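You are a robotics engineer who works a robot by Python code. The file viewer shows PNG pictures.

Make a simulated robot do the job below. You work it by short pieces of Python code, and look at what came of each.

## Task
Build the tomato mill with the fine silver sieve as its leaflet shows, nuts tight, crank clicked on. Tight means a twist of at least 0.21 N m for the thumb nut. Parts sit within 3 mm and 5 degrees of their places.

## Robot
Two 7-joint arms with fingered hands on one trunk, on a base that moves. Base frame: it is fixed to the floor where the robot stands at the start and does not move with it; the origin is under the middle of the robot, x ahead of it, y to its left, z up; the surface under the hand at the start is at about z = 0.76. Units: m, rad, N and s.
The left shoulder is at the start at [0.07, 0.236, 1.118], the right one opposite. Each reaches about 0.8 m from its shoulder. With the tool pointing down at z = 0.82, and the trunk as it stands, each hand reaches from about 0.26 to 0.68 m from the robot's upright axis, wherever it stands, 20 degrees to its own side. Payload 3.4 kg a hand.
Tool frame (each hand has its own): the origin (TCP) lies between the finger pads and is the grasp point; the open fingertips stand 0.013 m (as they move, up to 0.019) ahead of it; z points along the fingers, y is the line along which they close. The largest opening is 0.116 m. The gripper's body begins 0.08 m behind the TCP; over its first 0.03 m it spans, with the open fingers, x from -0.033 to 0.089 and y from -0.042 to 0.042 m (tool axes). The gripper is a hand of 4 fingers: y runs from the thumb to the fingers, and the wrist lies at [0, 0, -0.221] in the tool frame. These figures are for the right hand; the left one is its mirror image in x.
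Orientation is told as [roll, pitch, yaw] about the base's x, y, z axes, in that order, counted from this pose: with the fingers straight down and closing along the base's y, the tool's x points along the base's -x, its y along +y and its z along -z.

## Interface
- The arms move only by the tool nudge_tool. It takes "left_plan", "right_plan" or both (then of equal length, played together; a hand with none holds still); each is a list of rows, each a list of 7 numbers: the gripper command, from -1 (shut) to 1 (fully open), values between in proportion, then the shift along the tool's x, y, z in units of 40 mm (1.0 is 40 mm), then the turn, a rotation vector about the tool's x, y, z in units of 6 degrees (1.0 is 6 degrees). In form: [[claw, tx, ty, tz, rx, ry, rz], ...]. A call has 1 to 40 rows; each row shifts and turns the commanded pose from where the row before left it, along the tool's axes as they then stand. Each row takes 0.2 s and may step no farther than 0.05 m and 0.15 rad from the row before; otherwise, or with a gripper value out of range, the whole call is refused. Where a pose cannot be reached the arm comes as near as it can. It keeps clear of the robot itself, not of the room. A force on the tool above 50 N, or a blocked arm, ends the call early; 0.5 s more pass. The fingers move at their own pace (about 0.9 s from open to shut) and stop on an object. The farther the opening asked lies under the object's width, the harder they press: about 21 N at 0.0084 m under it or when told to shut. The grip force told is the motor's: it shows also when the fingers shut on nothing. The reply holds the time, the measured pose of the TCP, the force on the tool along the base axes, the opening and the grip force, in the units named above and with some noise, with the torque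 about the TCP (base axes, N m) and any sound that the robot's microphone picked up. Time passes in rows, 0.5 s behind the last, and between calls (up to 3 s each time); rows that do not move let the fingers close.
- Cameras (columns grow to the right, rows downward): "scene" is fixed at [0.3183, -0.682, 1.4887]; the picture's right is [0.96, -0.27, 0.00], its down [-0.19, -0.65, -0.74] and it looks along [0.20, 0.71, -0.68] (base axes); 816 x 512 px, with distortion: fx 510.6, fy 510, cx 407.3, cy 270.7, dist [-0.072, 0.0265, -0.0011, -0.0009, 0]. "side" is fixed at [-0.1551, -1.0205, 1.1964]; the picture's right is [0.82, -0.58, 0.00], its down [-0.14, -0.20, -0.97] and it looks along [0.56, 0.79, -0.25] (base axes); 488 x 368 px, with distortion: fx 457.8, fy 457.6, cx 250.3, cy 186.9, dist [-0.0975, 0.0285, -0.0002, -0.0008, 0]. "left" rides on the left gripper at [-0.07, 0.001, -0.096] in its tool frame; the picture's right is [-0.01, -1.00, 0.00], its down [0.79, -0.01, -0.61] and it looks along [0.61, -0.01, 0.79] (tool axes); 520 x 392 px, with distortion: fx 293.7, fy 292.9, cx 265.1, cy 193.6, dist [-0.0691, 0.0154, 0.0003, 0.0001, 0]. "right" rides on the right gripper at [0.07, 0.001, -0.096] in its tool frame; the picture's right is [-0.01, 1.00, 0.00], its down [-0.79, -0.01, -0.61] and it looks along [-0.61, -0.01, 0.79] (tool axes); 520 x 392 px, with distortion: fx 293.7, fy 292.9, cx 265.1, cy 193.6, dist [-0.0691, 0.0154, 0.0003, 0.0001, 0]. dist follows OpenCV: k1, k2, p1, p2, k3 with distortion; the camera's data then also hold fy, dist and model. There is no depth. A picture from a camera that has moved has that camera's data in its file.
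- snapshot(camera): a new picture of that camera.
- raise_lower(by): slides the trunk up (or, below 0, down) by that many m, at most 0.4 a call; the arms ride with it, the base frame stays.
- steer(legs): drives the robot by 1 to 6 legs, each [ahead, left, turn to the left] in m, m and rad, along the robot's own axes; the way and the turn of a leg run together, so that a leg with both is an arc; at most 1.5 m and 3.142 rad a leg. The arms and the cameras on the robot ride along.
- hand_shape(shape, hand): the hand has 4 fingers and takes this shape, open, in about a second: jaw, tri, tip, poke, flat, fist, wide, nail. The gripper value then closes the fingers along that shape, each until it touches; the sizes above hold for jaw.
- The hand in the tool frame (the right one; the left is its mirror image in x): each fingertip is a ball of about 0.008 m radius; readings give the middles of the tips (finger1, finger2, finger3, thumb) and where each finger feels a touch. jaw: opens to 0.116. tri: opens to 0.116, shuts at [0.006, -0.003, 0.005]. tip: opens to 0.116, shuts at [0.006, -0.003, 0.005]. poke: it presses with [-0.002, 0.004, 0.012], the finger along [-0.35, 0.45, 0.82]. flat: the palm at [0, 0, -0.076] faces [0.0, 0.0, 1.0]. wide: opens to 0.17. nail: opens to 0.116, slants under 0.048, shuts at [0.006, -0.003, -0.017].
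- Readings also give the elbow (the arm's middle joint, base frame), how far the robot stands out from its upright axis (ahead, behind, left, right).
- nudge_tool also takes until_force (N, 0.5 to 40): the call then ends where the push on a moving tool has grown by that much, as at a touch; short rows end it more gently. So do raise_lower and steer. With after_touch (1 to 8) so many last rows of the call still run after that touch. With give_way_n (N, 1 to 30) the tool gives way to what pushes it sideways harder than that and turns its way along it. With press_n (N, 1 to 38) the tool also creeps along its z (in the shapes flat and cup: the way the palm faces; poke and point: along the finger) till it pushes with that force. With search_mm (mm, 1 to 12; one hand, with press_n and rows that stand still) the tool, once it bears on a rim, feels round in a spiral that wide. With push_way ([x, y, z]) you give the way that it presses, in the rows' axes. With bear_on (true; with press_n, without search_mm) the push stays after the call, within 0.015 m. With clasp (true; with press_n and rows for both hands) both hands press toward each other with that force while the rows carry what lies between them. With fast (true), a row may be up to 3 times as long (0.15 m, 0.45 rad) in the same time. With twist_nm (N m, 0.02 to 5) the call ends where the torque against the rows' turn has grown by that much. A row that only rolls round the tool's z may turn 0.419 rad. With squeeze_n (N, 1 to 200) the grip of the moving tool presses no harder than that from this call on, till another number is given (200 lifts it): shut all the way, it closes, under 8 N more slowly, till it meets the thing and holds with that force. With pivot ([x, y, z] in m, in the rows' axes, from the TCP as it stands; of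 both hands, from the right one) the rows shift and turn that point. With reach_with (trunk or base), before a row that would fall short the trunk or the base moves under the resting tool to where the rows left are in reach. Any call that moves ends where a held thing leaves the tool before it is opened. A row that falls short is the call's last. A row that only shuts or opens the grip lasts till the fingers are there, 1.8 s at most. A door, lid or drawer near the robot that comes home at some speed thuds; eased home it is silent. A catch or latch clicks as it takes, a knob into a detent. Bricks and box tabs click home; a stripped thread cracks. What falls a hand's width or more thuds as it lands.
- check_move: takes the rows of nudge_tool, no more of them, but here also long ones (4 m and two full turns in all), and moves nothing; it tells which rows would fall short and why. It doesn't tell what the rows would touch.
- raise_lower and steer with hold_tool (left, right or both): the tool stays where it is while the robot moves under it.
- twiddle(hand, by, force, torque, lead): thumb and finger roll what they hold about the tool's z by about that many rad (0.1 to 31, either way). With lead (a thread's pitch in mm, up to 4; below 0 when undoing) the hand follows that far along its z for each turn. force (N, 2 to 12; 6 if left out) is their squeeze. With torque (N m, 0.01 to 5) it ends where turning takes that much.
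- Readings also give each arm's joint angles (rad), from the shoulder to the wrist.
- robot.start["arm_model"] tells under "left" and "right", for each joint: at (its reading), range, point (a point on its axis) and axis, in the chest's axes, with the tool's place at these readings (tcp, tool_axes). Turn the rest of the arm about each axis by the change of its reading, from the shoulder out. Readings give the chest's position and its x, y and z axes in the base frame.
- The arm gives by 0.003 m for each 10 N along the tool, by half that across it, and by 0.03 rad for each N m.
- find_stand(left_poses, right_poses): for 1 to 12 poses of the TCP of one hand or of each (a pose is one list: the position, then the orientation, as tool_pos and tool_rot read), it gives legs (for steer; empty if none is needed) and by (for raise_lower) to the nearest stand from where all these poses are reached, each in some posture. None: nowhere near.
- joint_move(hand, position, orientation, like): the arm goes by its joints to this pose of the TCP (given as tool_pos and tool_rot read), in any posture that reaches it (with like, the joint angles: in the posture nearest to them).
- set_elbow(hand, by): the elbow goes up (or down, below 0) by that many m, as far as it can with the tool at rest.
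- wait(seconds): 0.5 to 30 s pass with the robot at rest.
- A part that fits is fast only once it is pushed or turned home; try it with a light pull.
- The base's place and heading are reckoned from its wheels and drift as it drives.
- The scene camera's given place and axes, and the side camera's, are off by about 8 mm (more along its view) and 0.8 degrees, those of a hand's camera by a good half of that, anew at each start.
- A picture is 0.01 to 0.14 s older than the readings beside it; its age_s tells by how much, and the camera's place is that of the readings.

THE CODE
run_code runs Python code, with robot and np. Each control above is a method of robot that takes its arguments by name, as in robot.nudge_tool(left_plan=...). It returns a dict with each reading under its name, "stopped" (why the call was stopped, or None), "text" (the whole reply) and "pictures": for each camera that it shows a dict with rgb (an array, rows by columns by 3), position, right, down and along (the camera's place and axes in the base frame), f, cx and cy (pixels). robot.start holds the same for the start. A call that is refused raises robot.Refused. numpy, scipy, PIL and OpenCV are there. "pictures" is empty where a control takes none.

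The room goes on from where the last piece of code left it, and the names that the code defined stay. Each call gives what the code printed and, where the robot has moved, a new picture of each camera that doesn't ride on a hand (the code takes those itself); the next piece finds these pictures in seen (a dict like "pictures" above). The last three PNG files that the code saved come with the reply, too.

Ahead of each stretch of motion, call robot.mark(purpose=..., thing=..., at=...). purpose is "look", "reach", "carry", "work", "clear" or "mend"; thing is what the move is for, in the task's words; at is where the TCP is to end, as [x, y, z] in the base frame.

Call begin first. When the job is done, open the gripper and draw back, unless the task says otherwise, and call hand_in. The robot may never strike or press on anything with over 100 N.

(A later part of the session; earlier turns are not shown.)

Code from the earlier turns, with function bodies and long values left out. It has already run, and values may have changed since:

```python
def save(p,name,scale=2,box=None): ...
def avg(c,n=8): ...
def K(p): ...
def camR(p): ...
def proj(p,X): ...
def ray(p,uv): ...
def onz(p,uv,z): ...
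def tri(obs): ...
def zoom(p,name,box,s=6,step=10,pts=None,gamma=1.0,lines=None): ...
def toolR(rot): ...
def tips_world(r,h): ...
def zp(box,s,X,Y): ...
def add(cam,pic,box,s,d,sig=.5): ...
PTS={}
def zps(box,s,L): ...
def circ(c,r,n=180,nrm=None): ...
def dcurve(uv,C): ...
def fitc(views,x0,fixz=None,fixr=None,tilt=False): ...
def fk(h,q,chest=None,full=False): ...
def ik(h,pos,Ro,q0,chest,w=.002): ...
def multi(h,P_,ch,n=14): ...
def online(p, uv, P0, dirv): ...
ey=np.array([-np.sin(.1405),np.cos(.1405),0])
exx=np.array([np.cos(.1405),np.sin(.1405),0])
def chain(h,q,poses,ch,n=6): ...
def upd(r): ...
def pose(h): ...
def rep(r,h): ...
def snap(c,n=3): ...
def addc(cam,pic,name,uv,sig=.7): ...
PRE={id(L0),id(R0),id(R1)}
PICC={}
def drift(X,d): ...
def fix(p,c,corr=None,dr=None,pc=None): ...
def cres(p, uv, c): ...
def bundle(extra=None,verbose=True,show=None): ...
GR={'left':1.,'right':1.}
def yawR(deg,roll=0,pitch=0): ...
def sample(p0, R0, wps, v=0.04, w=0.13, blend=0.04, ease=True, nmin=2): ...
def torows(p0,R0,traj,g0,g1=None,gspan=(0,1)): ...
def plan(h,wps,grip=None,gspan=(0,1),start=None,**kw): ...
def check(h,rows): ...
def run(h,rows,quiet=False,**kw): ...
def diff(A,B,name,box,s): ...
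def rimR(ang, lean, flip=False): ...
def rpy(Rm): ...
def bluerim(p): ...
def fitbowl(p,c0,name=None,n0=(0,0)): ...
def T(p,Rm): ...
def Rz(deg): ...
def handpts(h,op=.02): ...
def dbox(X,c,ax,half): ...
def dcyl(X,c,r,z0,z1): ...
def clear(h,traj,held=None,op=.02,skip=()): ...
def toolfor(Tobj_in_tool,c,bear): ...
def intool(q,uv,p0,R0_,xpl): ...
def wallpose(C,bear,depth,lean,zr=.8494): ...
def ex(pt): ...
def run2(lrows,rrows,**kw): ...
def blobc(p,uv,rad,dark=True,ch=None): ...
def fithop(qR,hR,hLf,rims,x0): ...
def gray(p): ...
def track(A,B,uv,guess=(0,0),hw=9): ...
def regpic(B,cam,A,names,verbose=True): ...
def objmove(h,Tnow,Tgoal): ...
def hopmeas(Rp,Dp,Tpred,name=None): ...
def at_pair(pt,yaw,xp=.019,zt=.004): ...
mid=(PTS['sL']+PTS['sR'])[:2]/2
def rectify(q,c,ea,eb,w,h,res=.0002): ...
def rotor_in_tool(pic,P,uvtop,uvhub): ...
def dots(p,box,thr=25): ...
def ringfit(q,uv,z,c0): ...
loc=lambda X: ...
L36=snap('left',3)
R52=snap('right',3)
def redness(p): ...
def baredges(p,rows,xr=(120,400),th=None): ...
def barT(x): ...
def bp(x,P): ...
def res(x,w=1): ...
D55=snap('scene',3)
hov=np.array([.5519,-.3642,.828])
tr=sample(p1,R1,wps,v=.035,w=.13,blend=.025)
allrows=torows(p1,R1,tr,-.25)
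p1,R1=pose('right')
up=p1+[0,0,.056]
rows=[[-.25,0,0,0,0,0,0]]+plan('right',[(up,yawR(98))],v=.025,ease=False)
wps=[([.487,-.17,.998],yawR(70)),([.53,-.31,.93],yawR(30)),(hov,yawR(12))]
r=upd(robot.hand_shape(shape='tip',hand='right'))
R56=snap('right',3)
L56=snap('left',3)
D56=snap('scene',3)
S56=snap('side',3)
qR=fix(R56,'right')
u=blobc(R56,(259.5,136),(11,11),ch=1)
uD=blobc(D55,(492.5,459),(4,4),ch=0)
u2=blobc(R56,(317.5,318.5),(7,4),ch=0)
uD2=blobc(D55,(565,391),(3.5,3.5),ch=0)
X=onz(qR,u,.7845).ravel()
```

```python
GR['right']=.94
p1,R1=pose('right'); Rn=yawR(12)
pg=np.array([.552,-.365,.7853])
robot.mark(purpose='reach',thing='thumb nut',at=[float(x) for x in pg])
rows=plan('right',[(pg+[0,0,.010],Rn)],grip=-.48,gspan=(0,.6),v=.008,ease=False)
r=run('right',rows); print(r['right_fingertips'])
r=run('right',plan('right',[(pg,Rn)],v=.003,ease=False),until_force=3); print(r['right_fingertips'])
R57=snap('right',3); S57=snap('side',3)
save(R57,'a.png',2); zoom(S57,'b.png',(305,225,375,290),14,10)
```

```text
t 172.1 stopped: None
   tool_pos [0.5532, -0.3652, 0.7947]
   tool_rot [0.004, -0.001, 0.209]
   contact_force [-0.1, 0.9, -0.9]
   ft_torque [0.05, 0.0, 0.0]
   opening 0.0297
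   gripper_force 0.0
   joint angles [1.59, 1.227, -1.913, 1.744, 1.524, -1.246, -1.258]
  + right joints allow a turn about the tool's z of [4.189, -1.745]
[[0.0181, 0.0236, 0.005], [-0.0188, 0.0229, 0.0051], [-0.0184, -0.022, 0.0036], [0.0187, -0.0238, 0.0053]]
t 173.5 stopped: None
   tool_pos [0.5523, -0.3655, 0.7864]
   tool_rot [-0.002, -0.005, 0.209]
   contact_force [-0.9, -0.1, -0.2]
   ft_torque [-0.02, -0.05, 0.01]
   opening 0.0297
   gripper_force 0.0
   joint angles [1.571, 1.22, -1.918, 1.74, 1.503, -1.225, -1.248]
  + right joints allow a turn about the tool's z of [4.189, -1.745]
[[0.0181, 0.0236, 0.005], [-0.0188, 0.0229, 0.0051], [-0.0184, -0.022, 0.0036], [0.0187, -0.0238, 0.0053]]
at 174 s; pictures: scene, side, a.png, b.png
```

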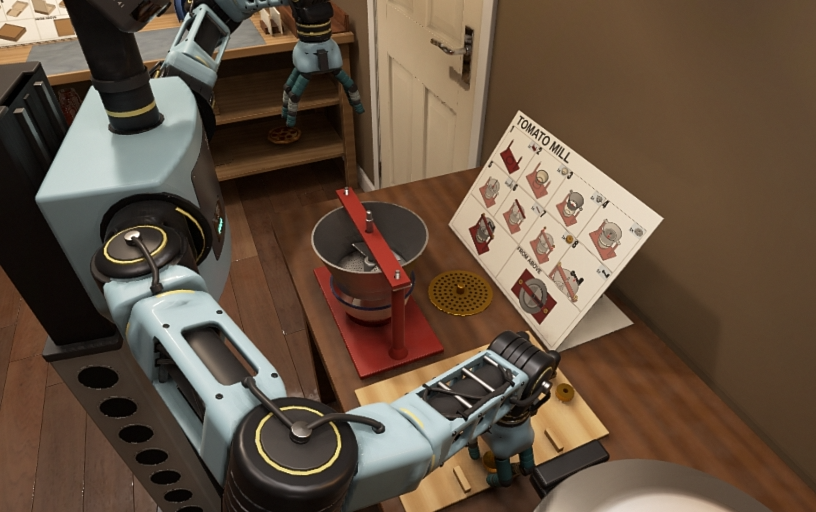

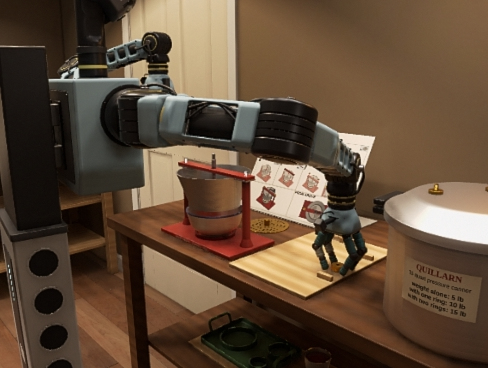

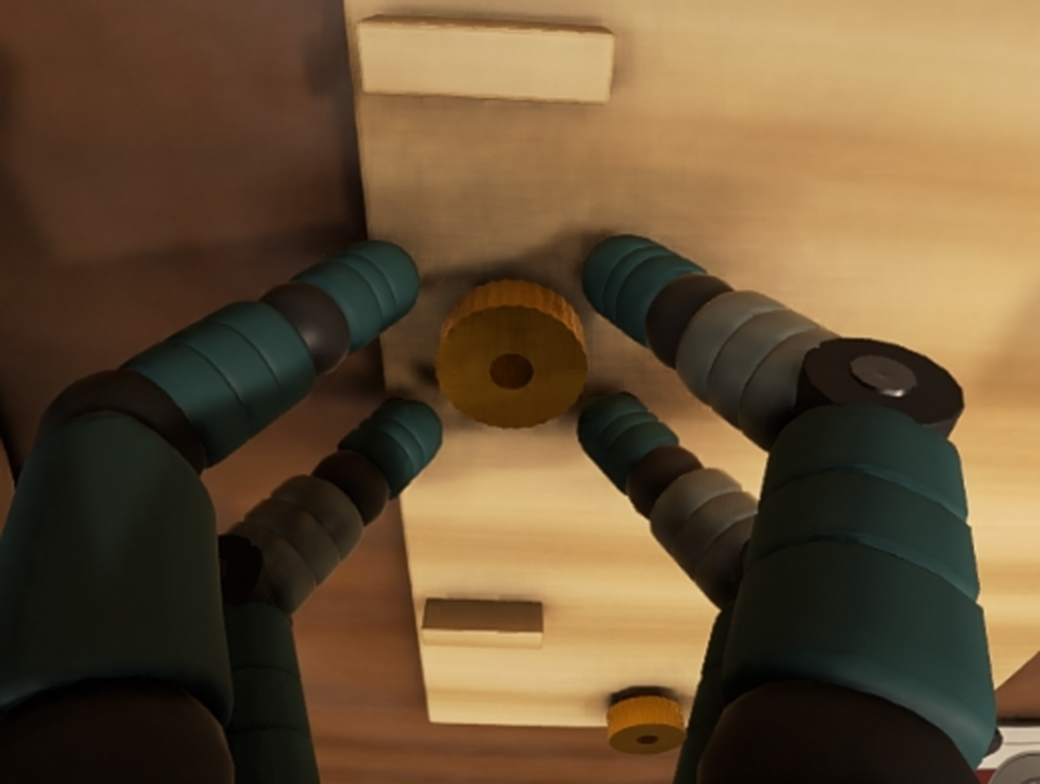

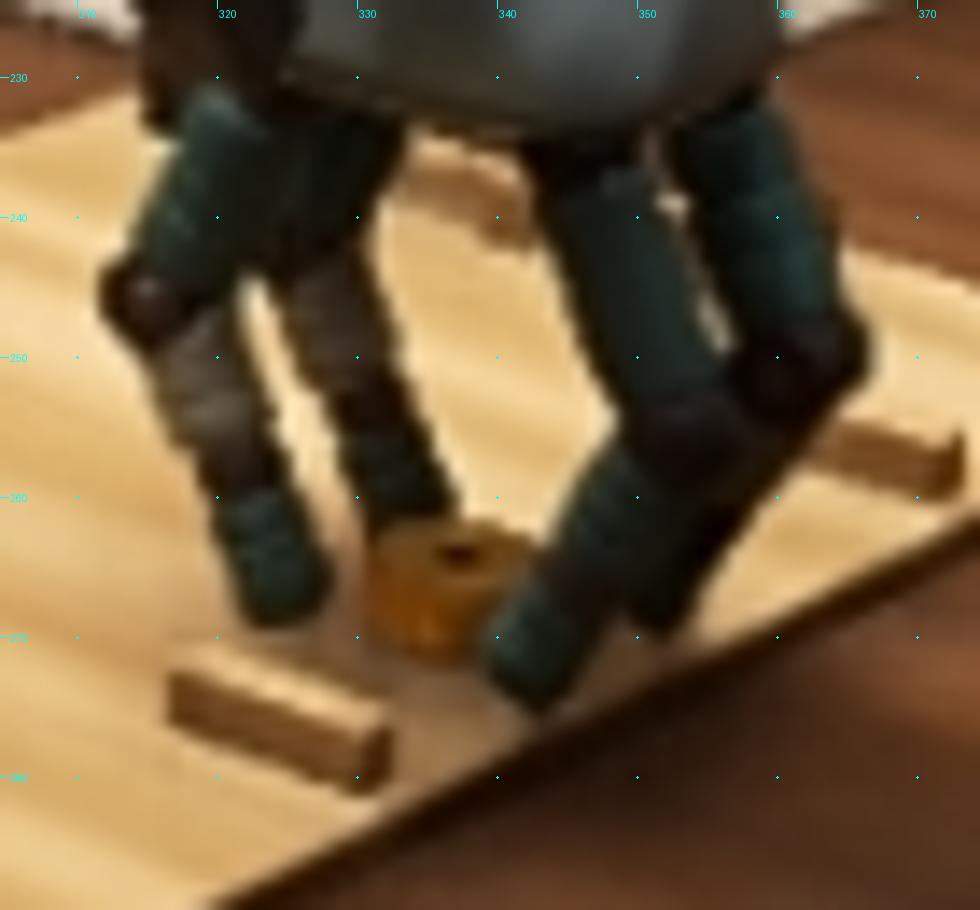

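```python
rows=[[-.6,0,0,.001/.04,0,0,0],[-1,0,0,0,0,0,0]]
r=run('right',rows,squeeze_n=10); print(r['right_fingertips'])
R58=snap('right',3); PG58=pose('right')
save(R58,'a.png',2)
```

```text
t 175.4 stopped: None
   tool_pos [0.5517, -0.3651, 0.7854]
   tool_rot [-0.002, -0.003, 0.209]
   contact_force [-0.3, 0.8, 0.2]
   ft_torque [0.03, -0.04, -0.02]
   opening 0.0012
   gripper_force 7.5
   joint angles [1.569, 1.22, -1.92, 1.742, 1.503, -1.223, -1.248]
  + right_touch [[0.0138, 0.005, 0.0037], [-0.0158, 0.002, 0.0037], [-0.0153, -0.0047, 0.004], [0.0148, -0.0043, 0.004]]
  + right joints allow a turn about the tool's z of [4.189, -1.745]
[[0.019, 0.0076, 0.0047], [-0.0186, 0.0056, 0.0043], [-0.0186, -0.0081, 0.0046], [0.0198, -0.006, 0.0037]]
at 175 s; pictures: scene, side, a.png
```

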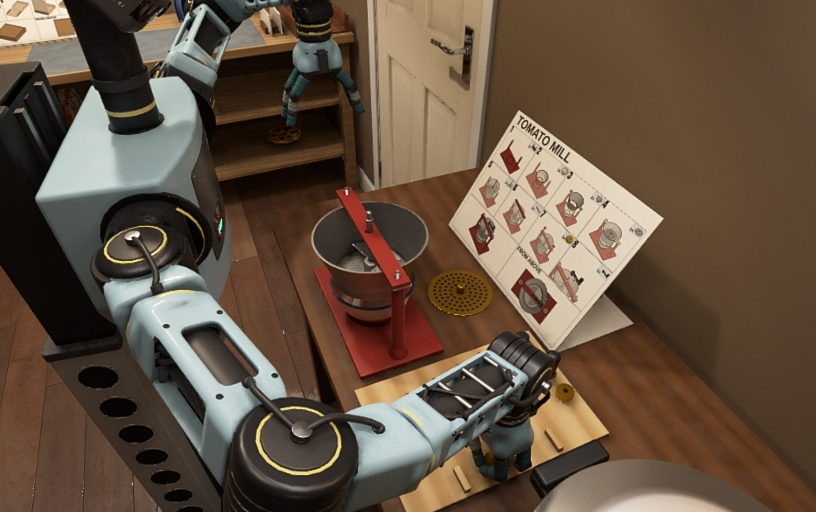

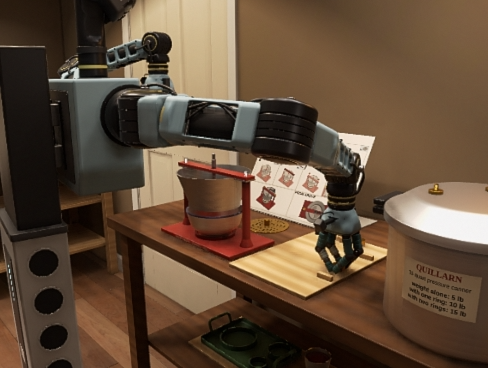

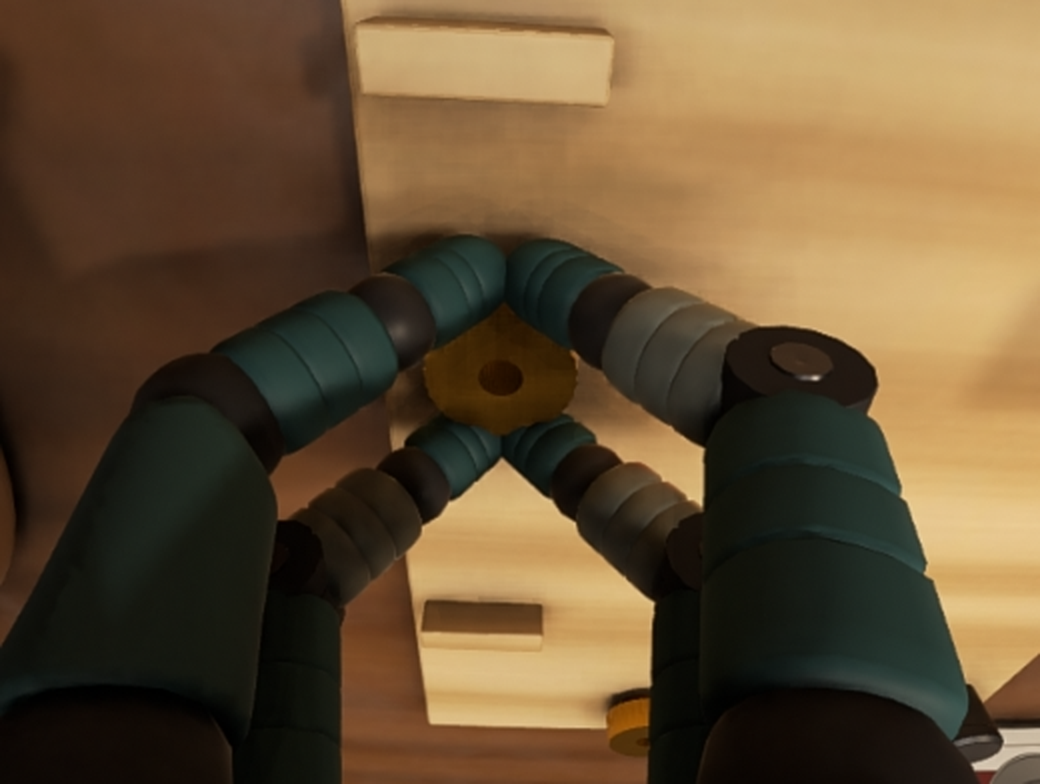

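```python
p1,R1=pose('right')
sR=PTS['sR'].copy(); pg=np.array([sR[0],sR[1],.991])
wps=[(p1+[0,0,.04],yawR(12)),([.53,-.30,.92],yawR(45)),([.485,-.185,1.01],yawR(110)),([sR[0],sR[1]-.008,1.008],yawR(145)),(pg,yawR(150))]
heldn=np.array([[0,0,.008,.016]])
tr=sample(p1,R1,wps,v=.033,w=.13,blend=.025); clear('right',tr,heldn,.002)
rows=torows(p1,R1,tr,-1); print(len(rows))
rr=robot.check_move(right_plan=rows); print(rr['text'][:200])
if 'every row' in rr['text']:
    robot.mark(purpose='carry',thing='thumb nut',at=[float(x) for x in pg])
    r=run('right',rows); print(r['right_fingertips'])
    R59=snap('right',3); L59=snap('left',3); D59=snap('scene',3); S59=snap('side',3)
    save(R59,'a.png',2); zoom(L59,'b.png',(220,300,305,392),11,10); zoom(S59,'c.png',(215,135,280,195),15,10)
```

```text
clear {'postL': (0.197, 21), 'postR': (-0.001, 21), 'leaflet': (0.218, 0), 'hopper': (0.018, 21), 'cooker': (0.034, 0), 'rotor': (0.073, 21)}
22
every row is in reach
right fingertips at the last pose, as now bent (base frame): [[0.482, -0.141, 0.986], [0.451, -0.12, 0.986], [0.457, -0.108, 0.986], [0.49, -0.13, 0.986]]
t 180.3 stopped: None
   tool_pos [0.4692, -0.1251, 0.9915]
   tool_rot [0.002, 0.001, 2.617]
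   contact_force [-0.1, 0.7, -0.9]
   ft_torque [0.02, 0.0, 0.0]
   opening 0.0
   gripper_force 10.1
   joint angles [1.866, 0.799, -1.564, 2.129, 1.859, -1.646, -2.848]
  + right_touch [[0.0135, 0.0043, 0.0029], [-0.0137, -0.0007, 0.0014], [-0.014, -0.0041, 0.0032], [0.0151, -0.0031, 0.0029]]
  + right joints allow a turn about the tool's z of [6.283, -0.175]
[[0.019, 0.0078, 0.0027], [-0.0192, 0.0, 0.0024], [-0.0187, -0.0057, 0.0033], [0.0202, -0.0039, 0.0033]]
at 180 s; pictures: scene, side, a.png, b.png, c.png
```

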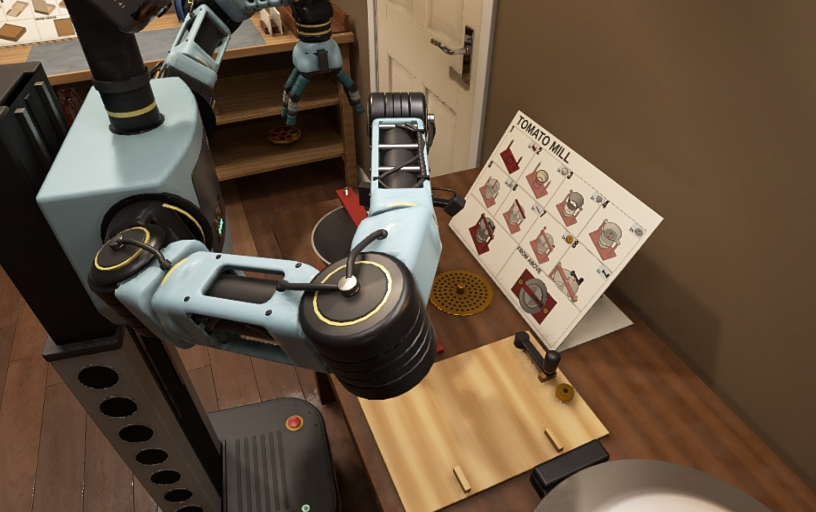

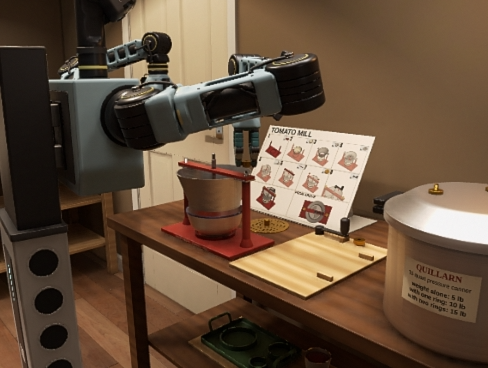

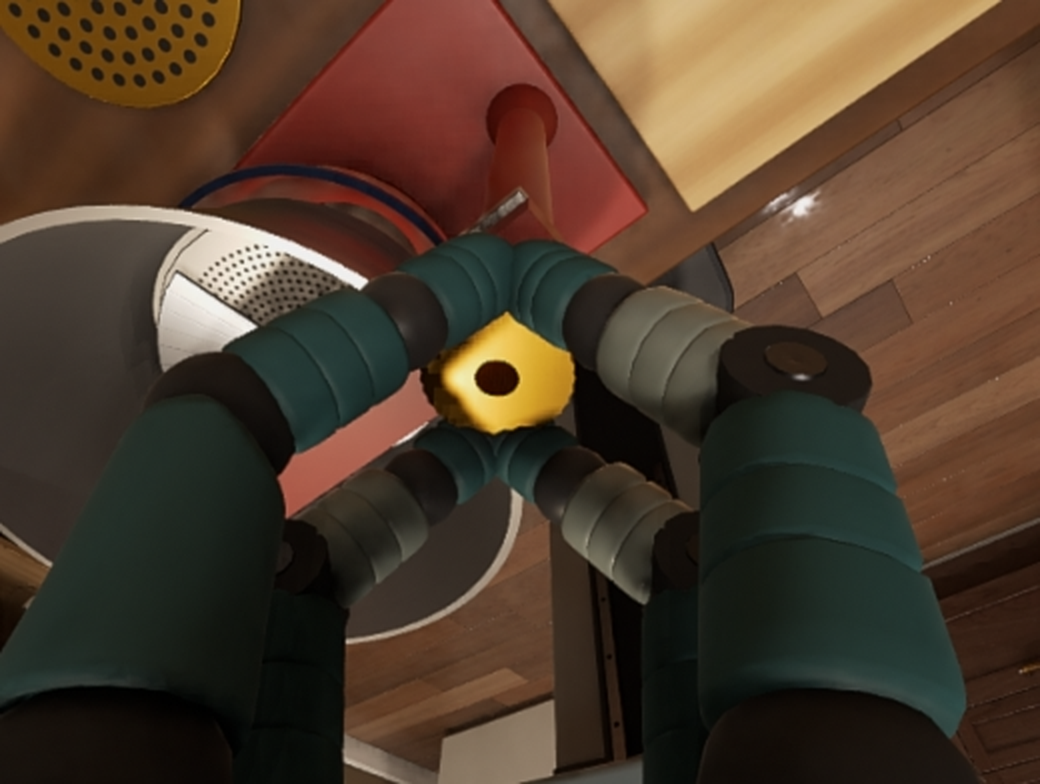

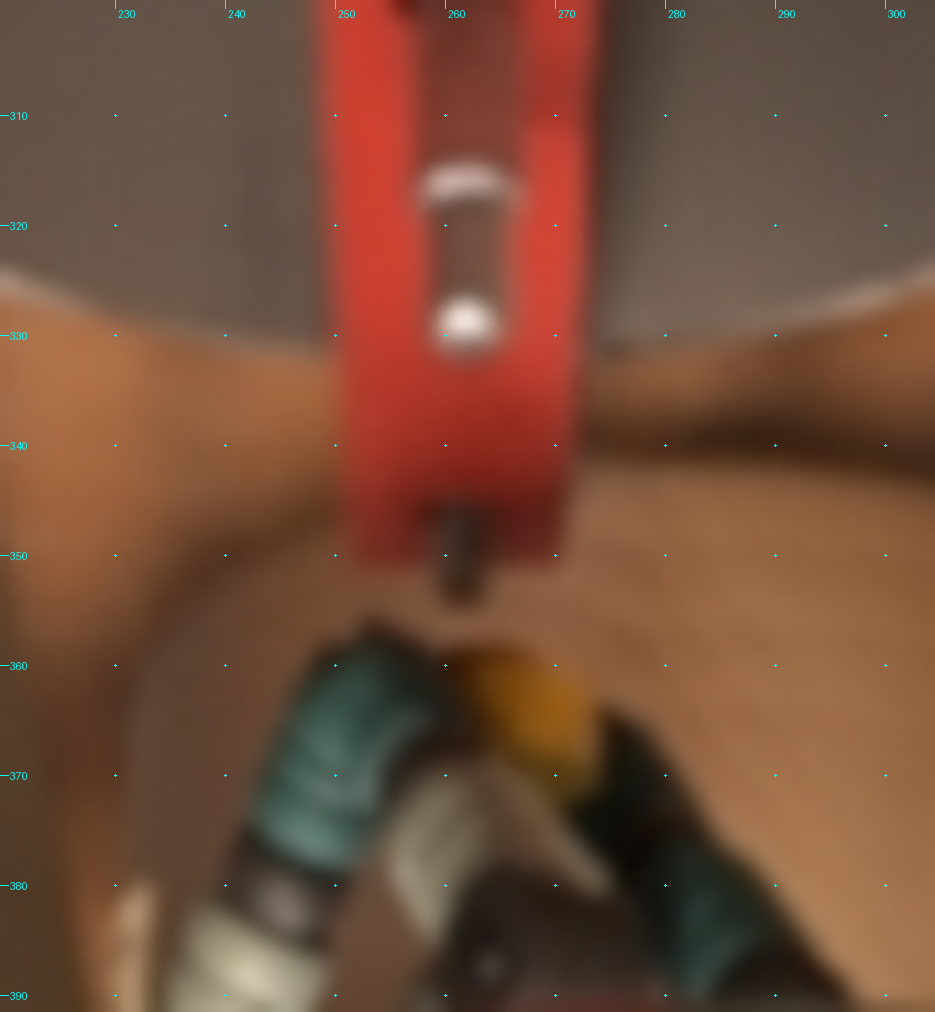

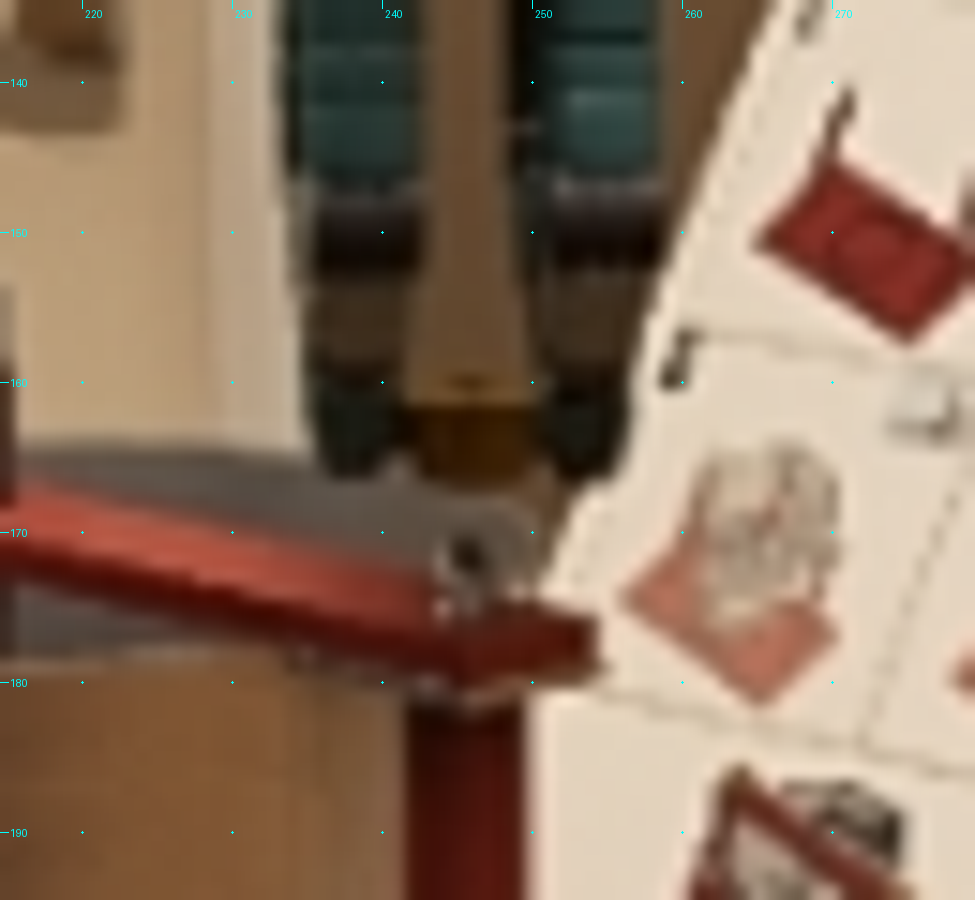

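```python
def intool(X,P): return P[1].T@(np.ravel(X)-P[0])
def campose_tool(p):
    # tool pose that belongs to a hand picture, from its nominal mount
    return p
qR=fix(R59,'right'); P59=pose('right')
u=blobc(R59,(248.5,189),(14,12),ch=0); print(u)
u57=blobc(R57,(255.5,185),(14,12),ch=1); u58=blobc(R58,(250.5,189),(14,12),ch=1); print(u57,u58)
print('57',onz(fix(R57,'right'),u57,.7845),'58',onz(fix(R58,'right'),u58,.7845), intool(onz(fix(R58,'right'),u58,.7845),PG58))
for dz in (-.002,-.001,0,.001): 
    X=onz(qR,u,P59[0][2]+dz); print(dz,X,intool(X,P59),(X-PTS['sR']).ravel()[:2])
qS=fix(S59,'side'); qL=regpic(L59,'left',L36,['pNL','pFL','gp','ch'])
uS=zp((215,135),15,470,383); print(tri([(qR,u),(qS,uS)]), proj(qS,PTS['sR']))
X=onz(qR,u,P59[0][2]-.001).ravel()
zoom(R59,'a.png',(190,70,310,230),6,10,pts=np.r_[proj(qR,circ(X,.015,40)),proj(qR,circ(X,.0042,12)),proj(qR,circ([*PTS['sR'][:2],.955],.004,12)),proj(qR,circ([*PTS['sR'][:2],.772],.012,20))],gamma=.7)
zoom(L59,'b.png',(235,335,290,392),16,10,pts=np.r_[proj(qL,circ(X,.015,40)),proj(qL,circ(X-[0,0,.012],.015,40)),proj(qL,circ(PTS['sR'],.004,12))],gamma=.7)
zoom(S59,'c.png',(225,150,270,190),20,10,pts=np.r_[proj(qS,circ(X,.015,40)),proj(qS,circ(X-[0,0,.012],.015,40)),proj(qS,circ(PTS['sR'],.004,12))],gamma=.6)
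```

```text
[248.2107 188.7718]
[256.1373 184.65  ] [250.5105 188.0402]
57 [ 0.5499 -0.3648  0.7845] 58 [ 0.5509 -0.3651  0.7845] [0.0008 0.0002 0.0009]
-0.002 [ 0.4695 -0.1207  0.9895] [-0.0019 -0.0039  0.002 ] [-0.0002  0.0044]
-0.001 [ 0.4701 -0.1212  0.9905] [-0.0012 -0.0038  0.001 ] [0.0003 0.0039]
0 [ 0.4707 -0.1216  0.9915] [-0.0005 -0.0038 -0.    ] [0.0009 0.0035]
0.001 [ 0.4713 -0.122   0.9925] [ 0.0003 -0.0037 -0.001 ] [0.0015 0.0031]
reg 4 [-0.0016 -0.0015 -0.0006 -0.0001 -0.0007 -0.0001] 0.2
(array([ 0.4722, -0.1228,  0.9934]), [array([ 0.2, -1. ]), array([-0.1, -0.1])]) [[245.4996 170.5826]]
at 180 s; pictures: a.png, b.png, c.png
```

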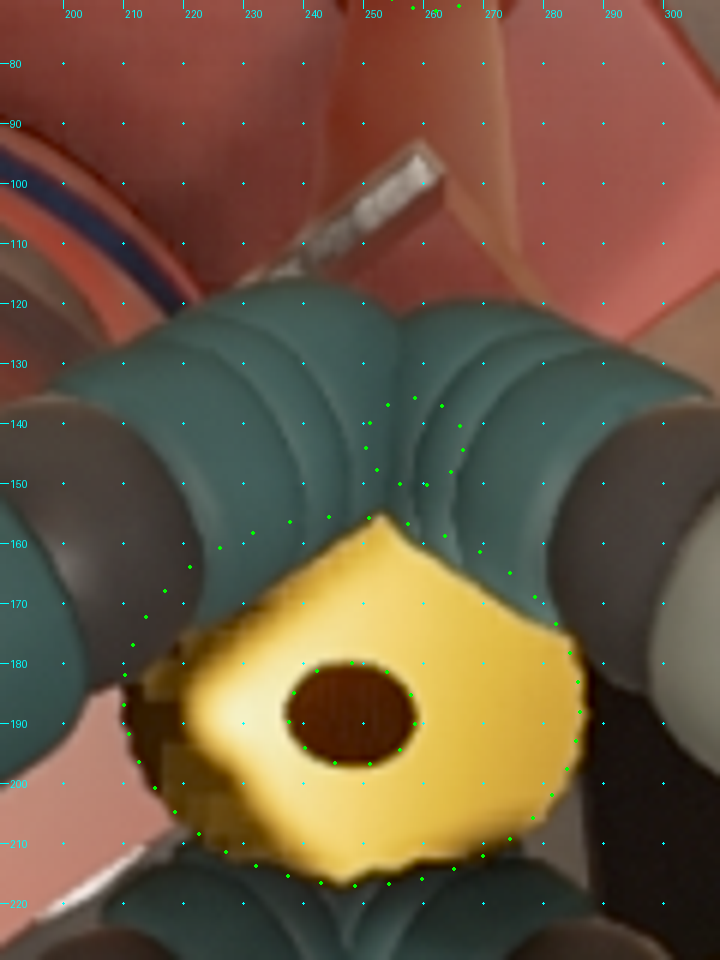

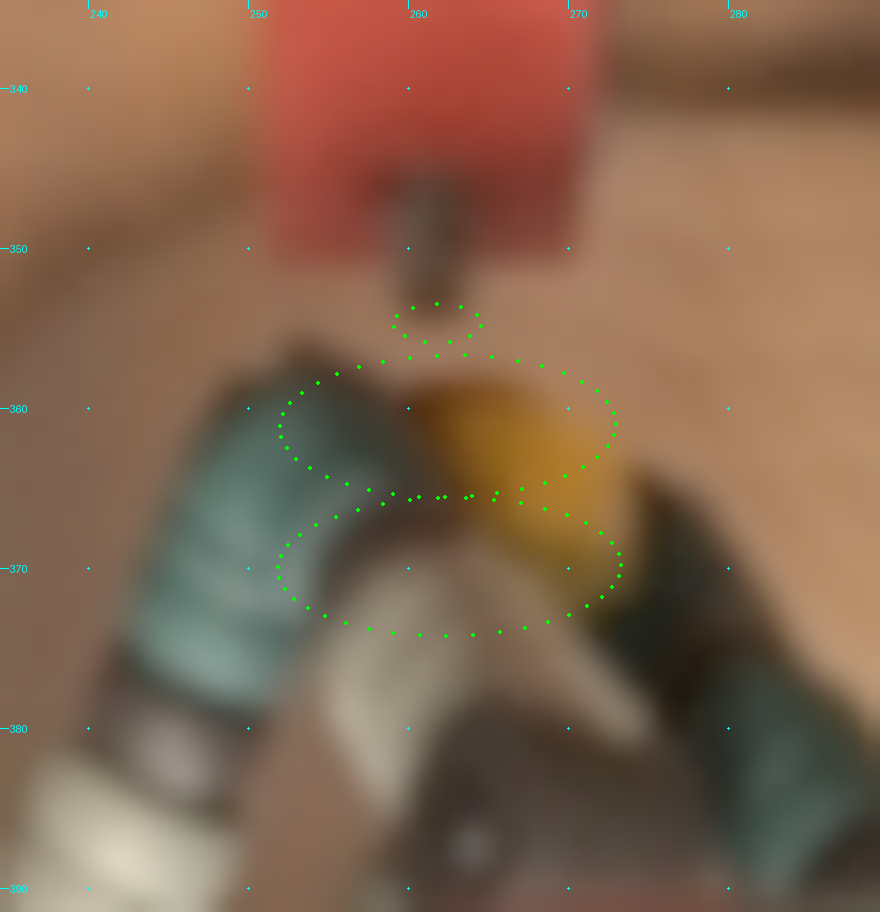

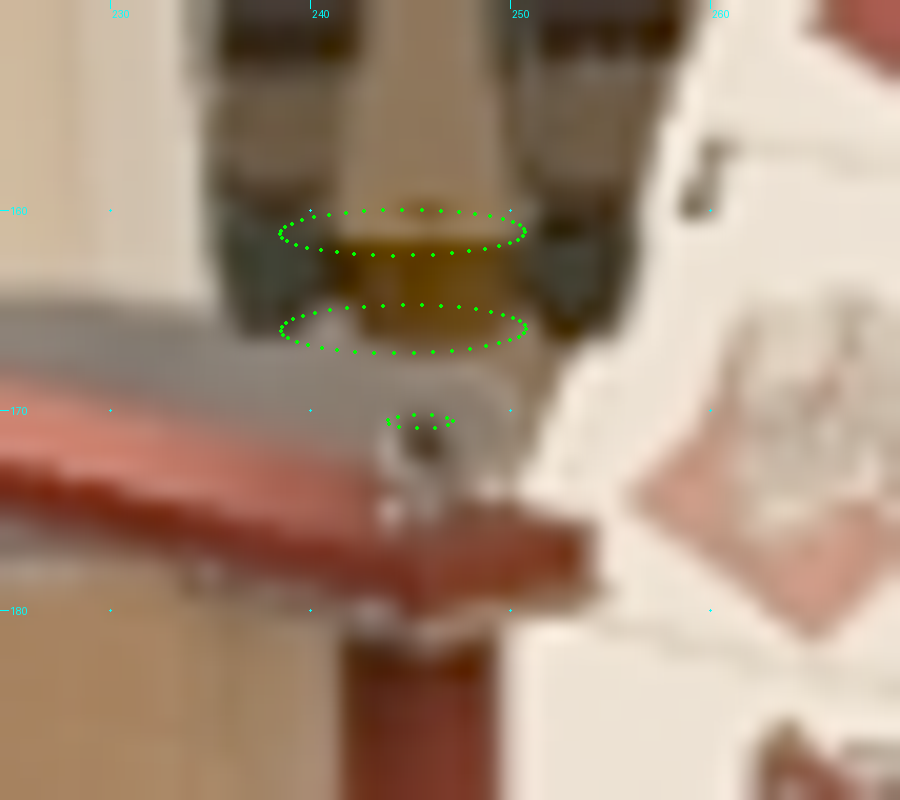

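```python
for n,p,P in (('52',R52,(np.array([0.4256,-0.3081,0.8052]),toolR([0,0,.154]))),('58',R58,PG58),('59',R59,P59)):
    q=fix(p,'right'); print(n,id(p) in PRE,id(p) in PICC,intool(p['position'],P),intool(q['position'],P),P[1].T@p['along'],P[1].T@p['right'],P[1].T@q['along'])
print(P59,PG58)
for i in range(4):
    r=robot.snapshot(camera='right'); print(r['pictures']['right']['position'],r.get('right_tool_pos'),r.get('right_tool_rot'))
```

```text
52 False False [ 0.0705  0.0012 -0.0974] [ 0.068   0.0062 -0.0929] [-0.6086 -0.006   0.7935] [-0.009   1.      0.0008] [-0.6044 -0.0103  0.7966]
58 False False [ 0.0698  0.002  -0.0952] [ 0.0673  0.007  -0.0908] [-0.6075 -0.0064  0.7943] [-0.0103  0.9999  0.0002] [-0.6033 -0.0106  0.7974]
59 False False [ 0.0697 -0.0009 -0.0972] [ 0.0672  0.0041 -0.0928] [-0.6074 -0.0066  0.7944] [-0.0072  1.      0.0028] [-0.6033 -0.0108  0.7974]
(array([ 0.4692, -0.1251,  0.9915]), array([[ 0.8655, -0.5009, -0.0001],
       [-0.5009, -0.8655, -0.0022],
       [ 0.001 ,  0.002 , -1.    ]])) (array([ 0.5517, -0.3651,  0.7854]), array([[-0.9782, -0.2075,  0.0033],
       [-0.2075,  0.9782, -0.0013],
       [-0.003 , -0.002 , -1.    ]]))
[ 0.53   -0.159   1.0888] None None
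[ 0.53   -0.159   1.0888] None None
[ 0.53   -0.159   1.0888] None None
[ 0.53   -0.159   1.0888] None None
at 180 s; pictures: none, as the robot has not moved
```

```python
qD6=fix(D56,'scene'); qL6=regpic(L56,'left',L36,['pNL','pFL','gp','ch'])
zoom(D56,'c.png',(380,260,420,300),22,5)
cF=onz(qD6,zp((310,170),7,704,778),.955).ravel(); cN=onz(qD6,zp((310,170),7,579,820),.955).ravel(); print(cF,cN,np.linalg.norm(cF-cN),(cF+cN)/2-PTS['sR'])
print(exx,ey)
bc=PTS['sR']*[1,1,0]+exx*-.0006
C=[bc+exx*sx*.015-ey*.015+[0,0,z] for sx in (1,-1) for z in (.955,.947)]
print(C)
lines=[proj(qR,np.array([C[0]+ey*.1,C[0],C[2],C[2]+ey*.1])),proj(qR,np.array([C[1]+ey*.1,C[1],C[3]])),proj(qR,circ([*mid[:2],.947],.1,200)),proj(qR,circ([*PTS['sR'][:2],.772],.016,40))]
zoom(R59,'a.png',(130,30,340,270),4.5,10,lines=lines,pts=proj(qR,np.array([PTS['pNR'],PTS['pFR']])),gamma=.7)
zoom(R59,'b.png',(225,80,295,130),14,10,pts=proj(qR,np.array(C)),gamma=.7)
```

```text
reg 4 [-0.0005 -0.003  -0.0009  0.0002 -0.      0.0005] 0.29
[ 0.4867 -0.1378  0.955 ] [ 0.4572 -0.1436  0.955 ] 0.030095331720080106 [ 0.0022 -0.0156 -0.0126]
[0.9901 0.14   0.    ] [-0.14    0.9901  0.    ]
[array([ 0.4861, -0.1379,  0.955 ]), array([ 0.4861, -0.1379,  0.947 ]), array([ 0.4564, -0.1421,  0.955 ]), array([ 0.4564, -0.1421,  0.947 ])]
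at 180 s; pictures: c.png, a.png, b.png
```

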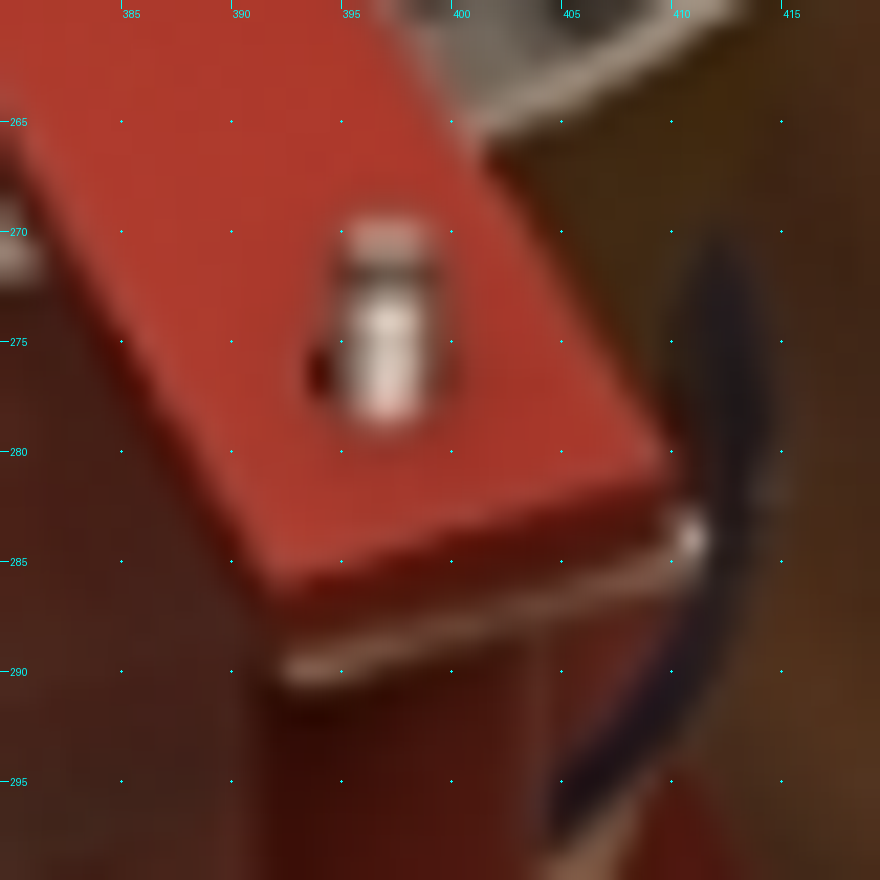

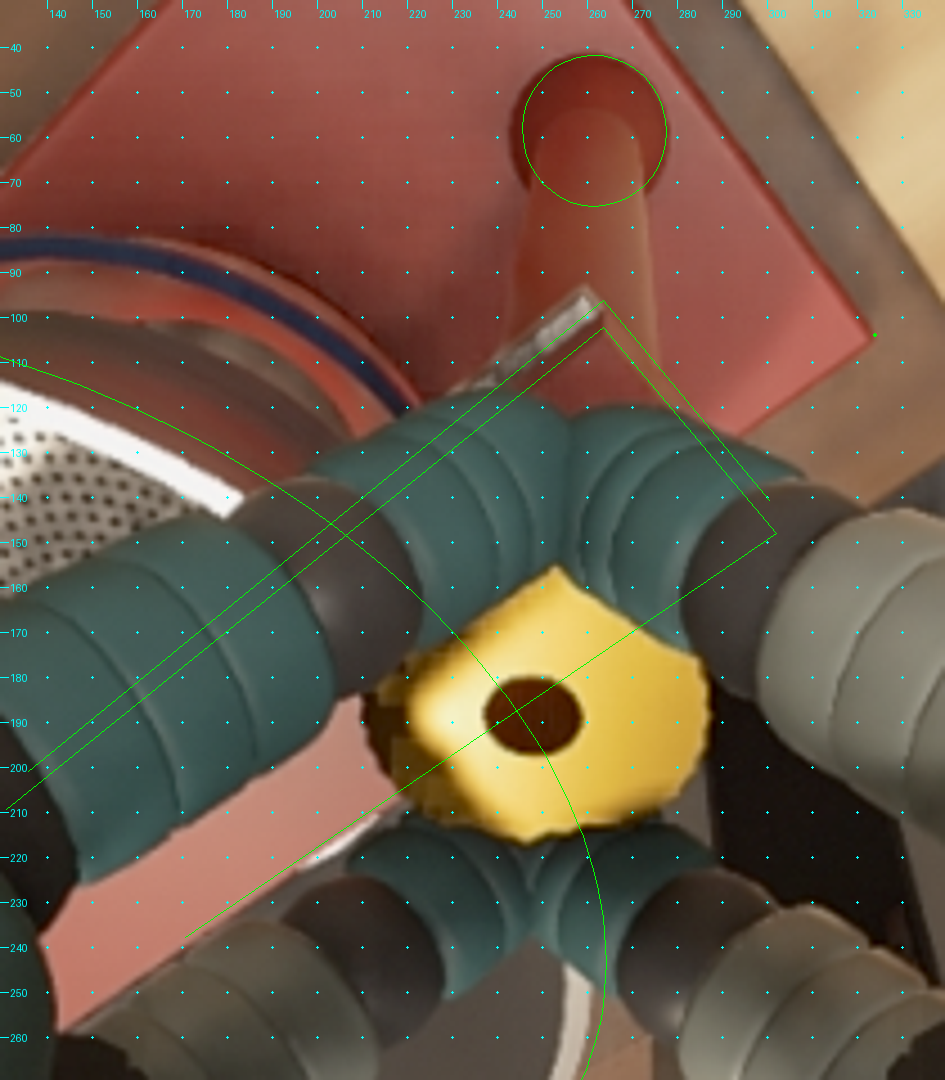

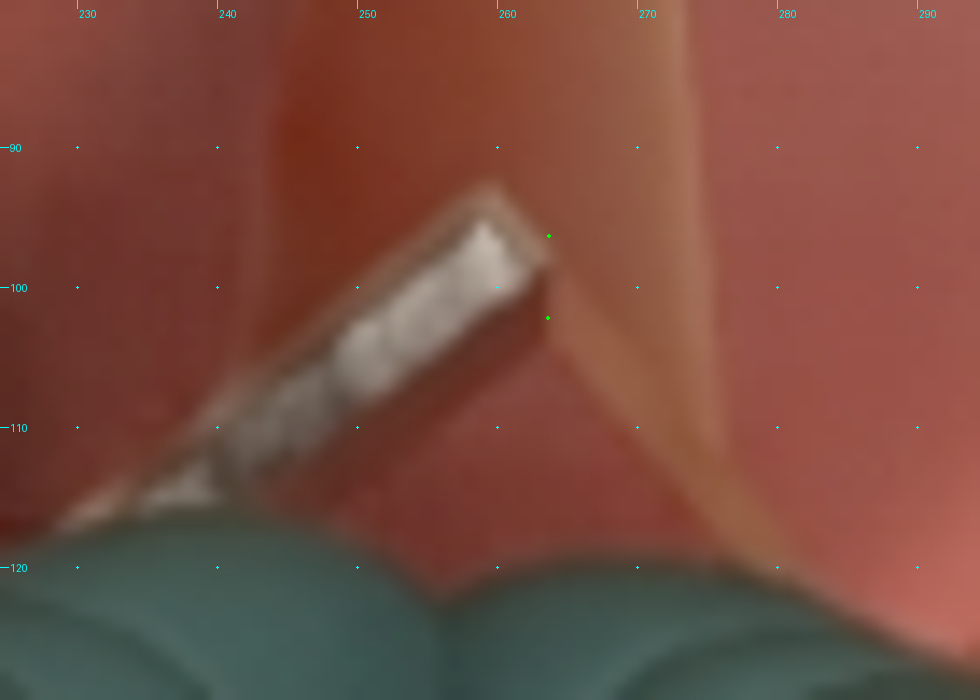

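```python
p1,R1=pose('right')
d=np.array([-.002,-.0028,0]); pa=p1+d+[0,0,-.003]; pb=p1+d+[0,0,-.019]
robot.mark(purpose='carry',thing='thumb nut',at=[float(x) for x in p1+d+[0,0,-.011]])
rows=plan('right',[(pa,R1)],v=.003,ease=False)+plan('right',[(pb,R1)],start=(pa,R1),v=.0016,ease=False); print(len(rows))
r=run('right',rows,until_force=2.5); print(r['right_fingertips'])
R60=snap('right',3); L60=snap('left',3); S60=snap('side',3)
zoom(R60,'a.png',(190,70,310,230),6,10,gamma=.7); zoom(L60,'b.png',(235,335,290,392),16,10,gamma=.7); zoom(S60,'c.png',(225,150,270,190),20,10,gamma=.6)
```

```text
13
t 183.3 stopped: stopped in row 13 (right hand): the force on the tool changed by as much as was asked; the commanded pose now lies on the row's line, as far along as the tool got
   tool_pos [0.468, -0.1258, 0.9748]
   tool_rot [0.0, 0.003, 2.615]
   contact_force [-0.1, 1.1, -2.7]
   ft_torque [-0.04, -0.03, 0.04]
   opening 0.0
   gripper_force 9.6
   joint angles [1.834, 0.817, -1.58, 2.161, 1.819, -1.62, -2.84]
  + right_touch [[0.0139, 0.0039, 0.0032], [-0.0135, -0.0004, 0.0025], [-0.0137, -0.0046, 0.0033], [0.0149, -0.0032, 0.0021]]
  + right joints allow a turn about the tool's z of [6.283, -0.175]
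  + stopped in row 13 (right hand) the force on the tool changed by as much as was asked; the commanded pose now lies on the row's line, as far along as the tool got
[[0.0188, 0.0054, 0.0032], [-0.0192, 0.0, 0.0024], [-0.0187, -0.0057, 0.0033], [0.0202, -0.003, 0.0032]]
at 183 s; pictures: scene, side, a.png, b.png, c.png
```

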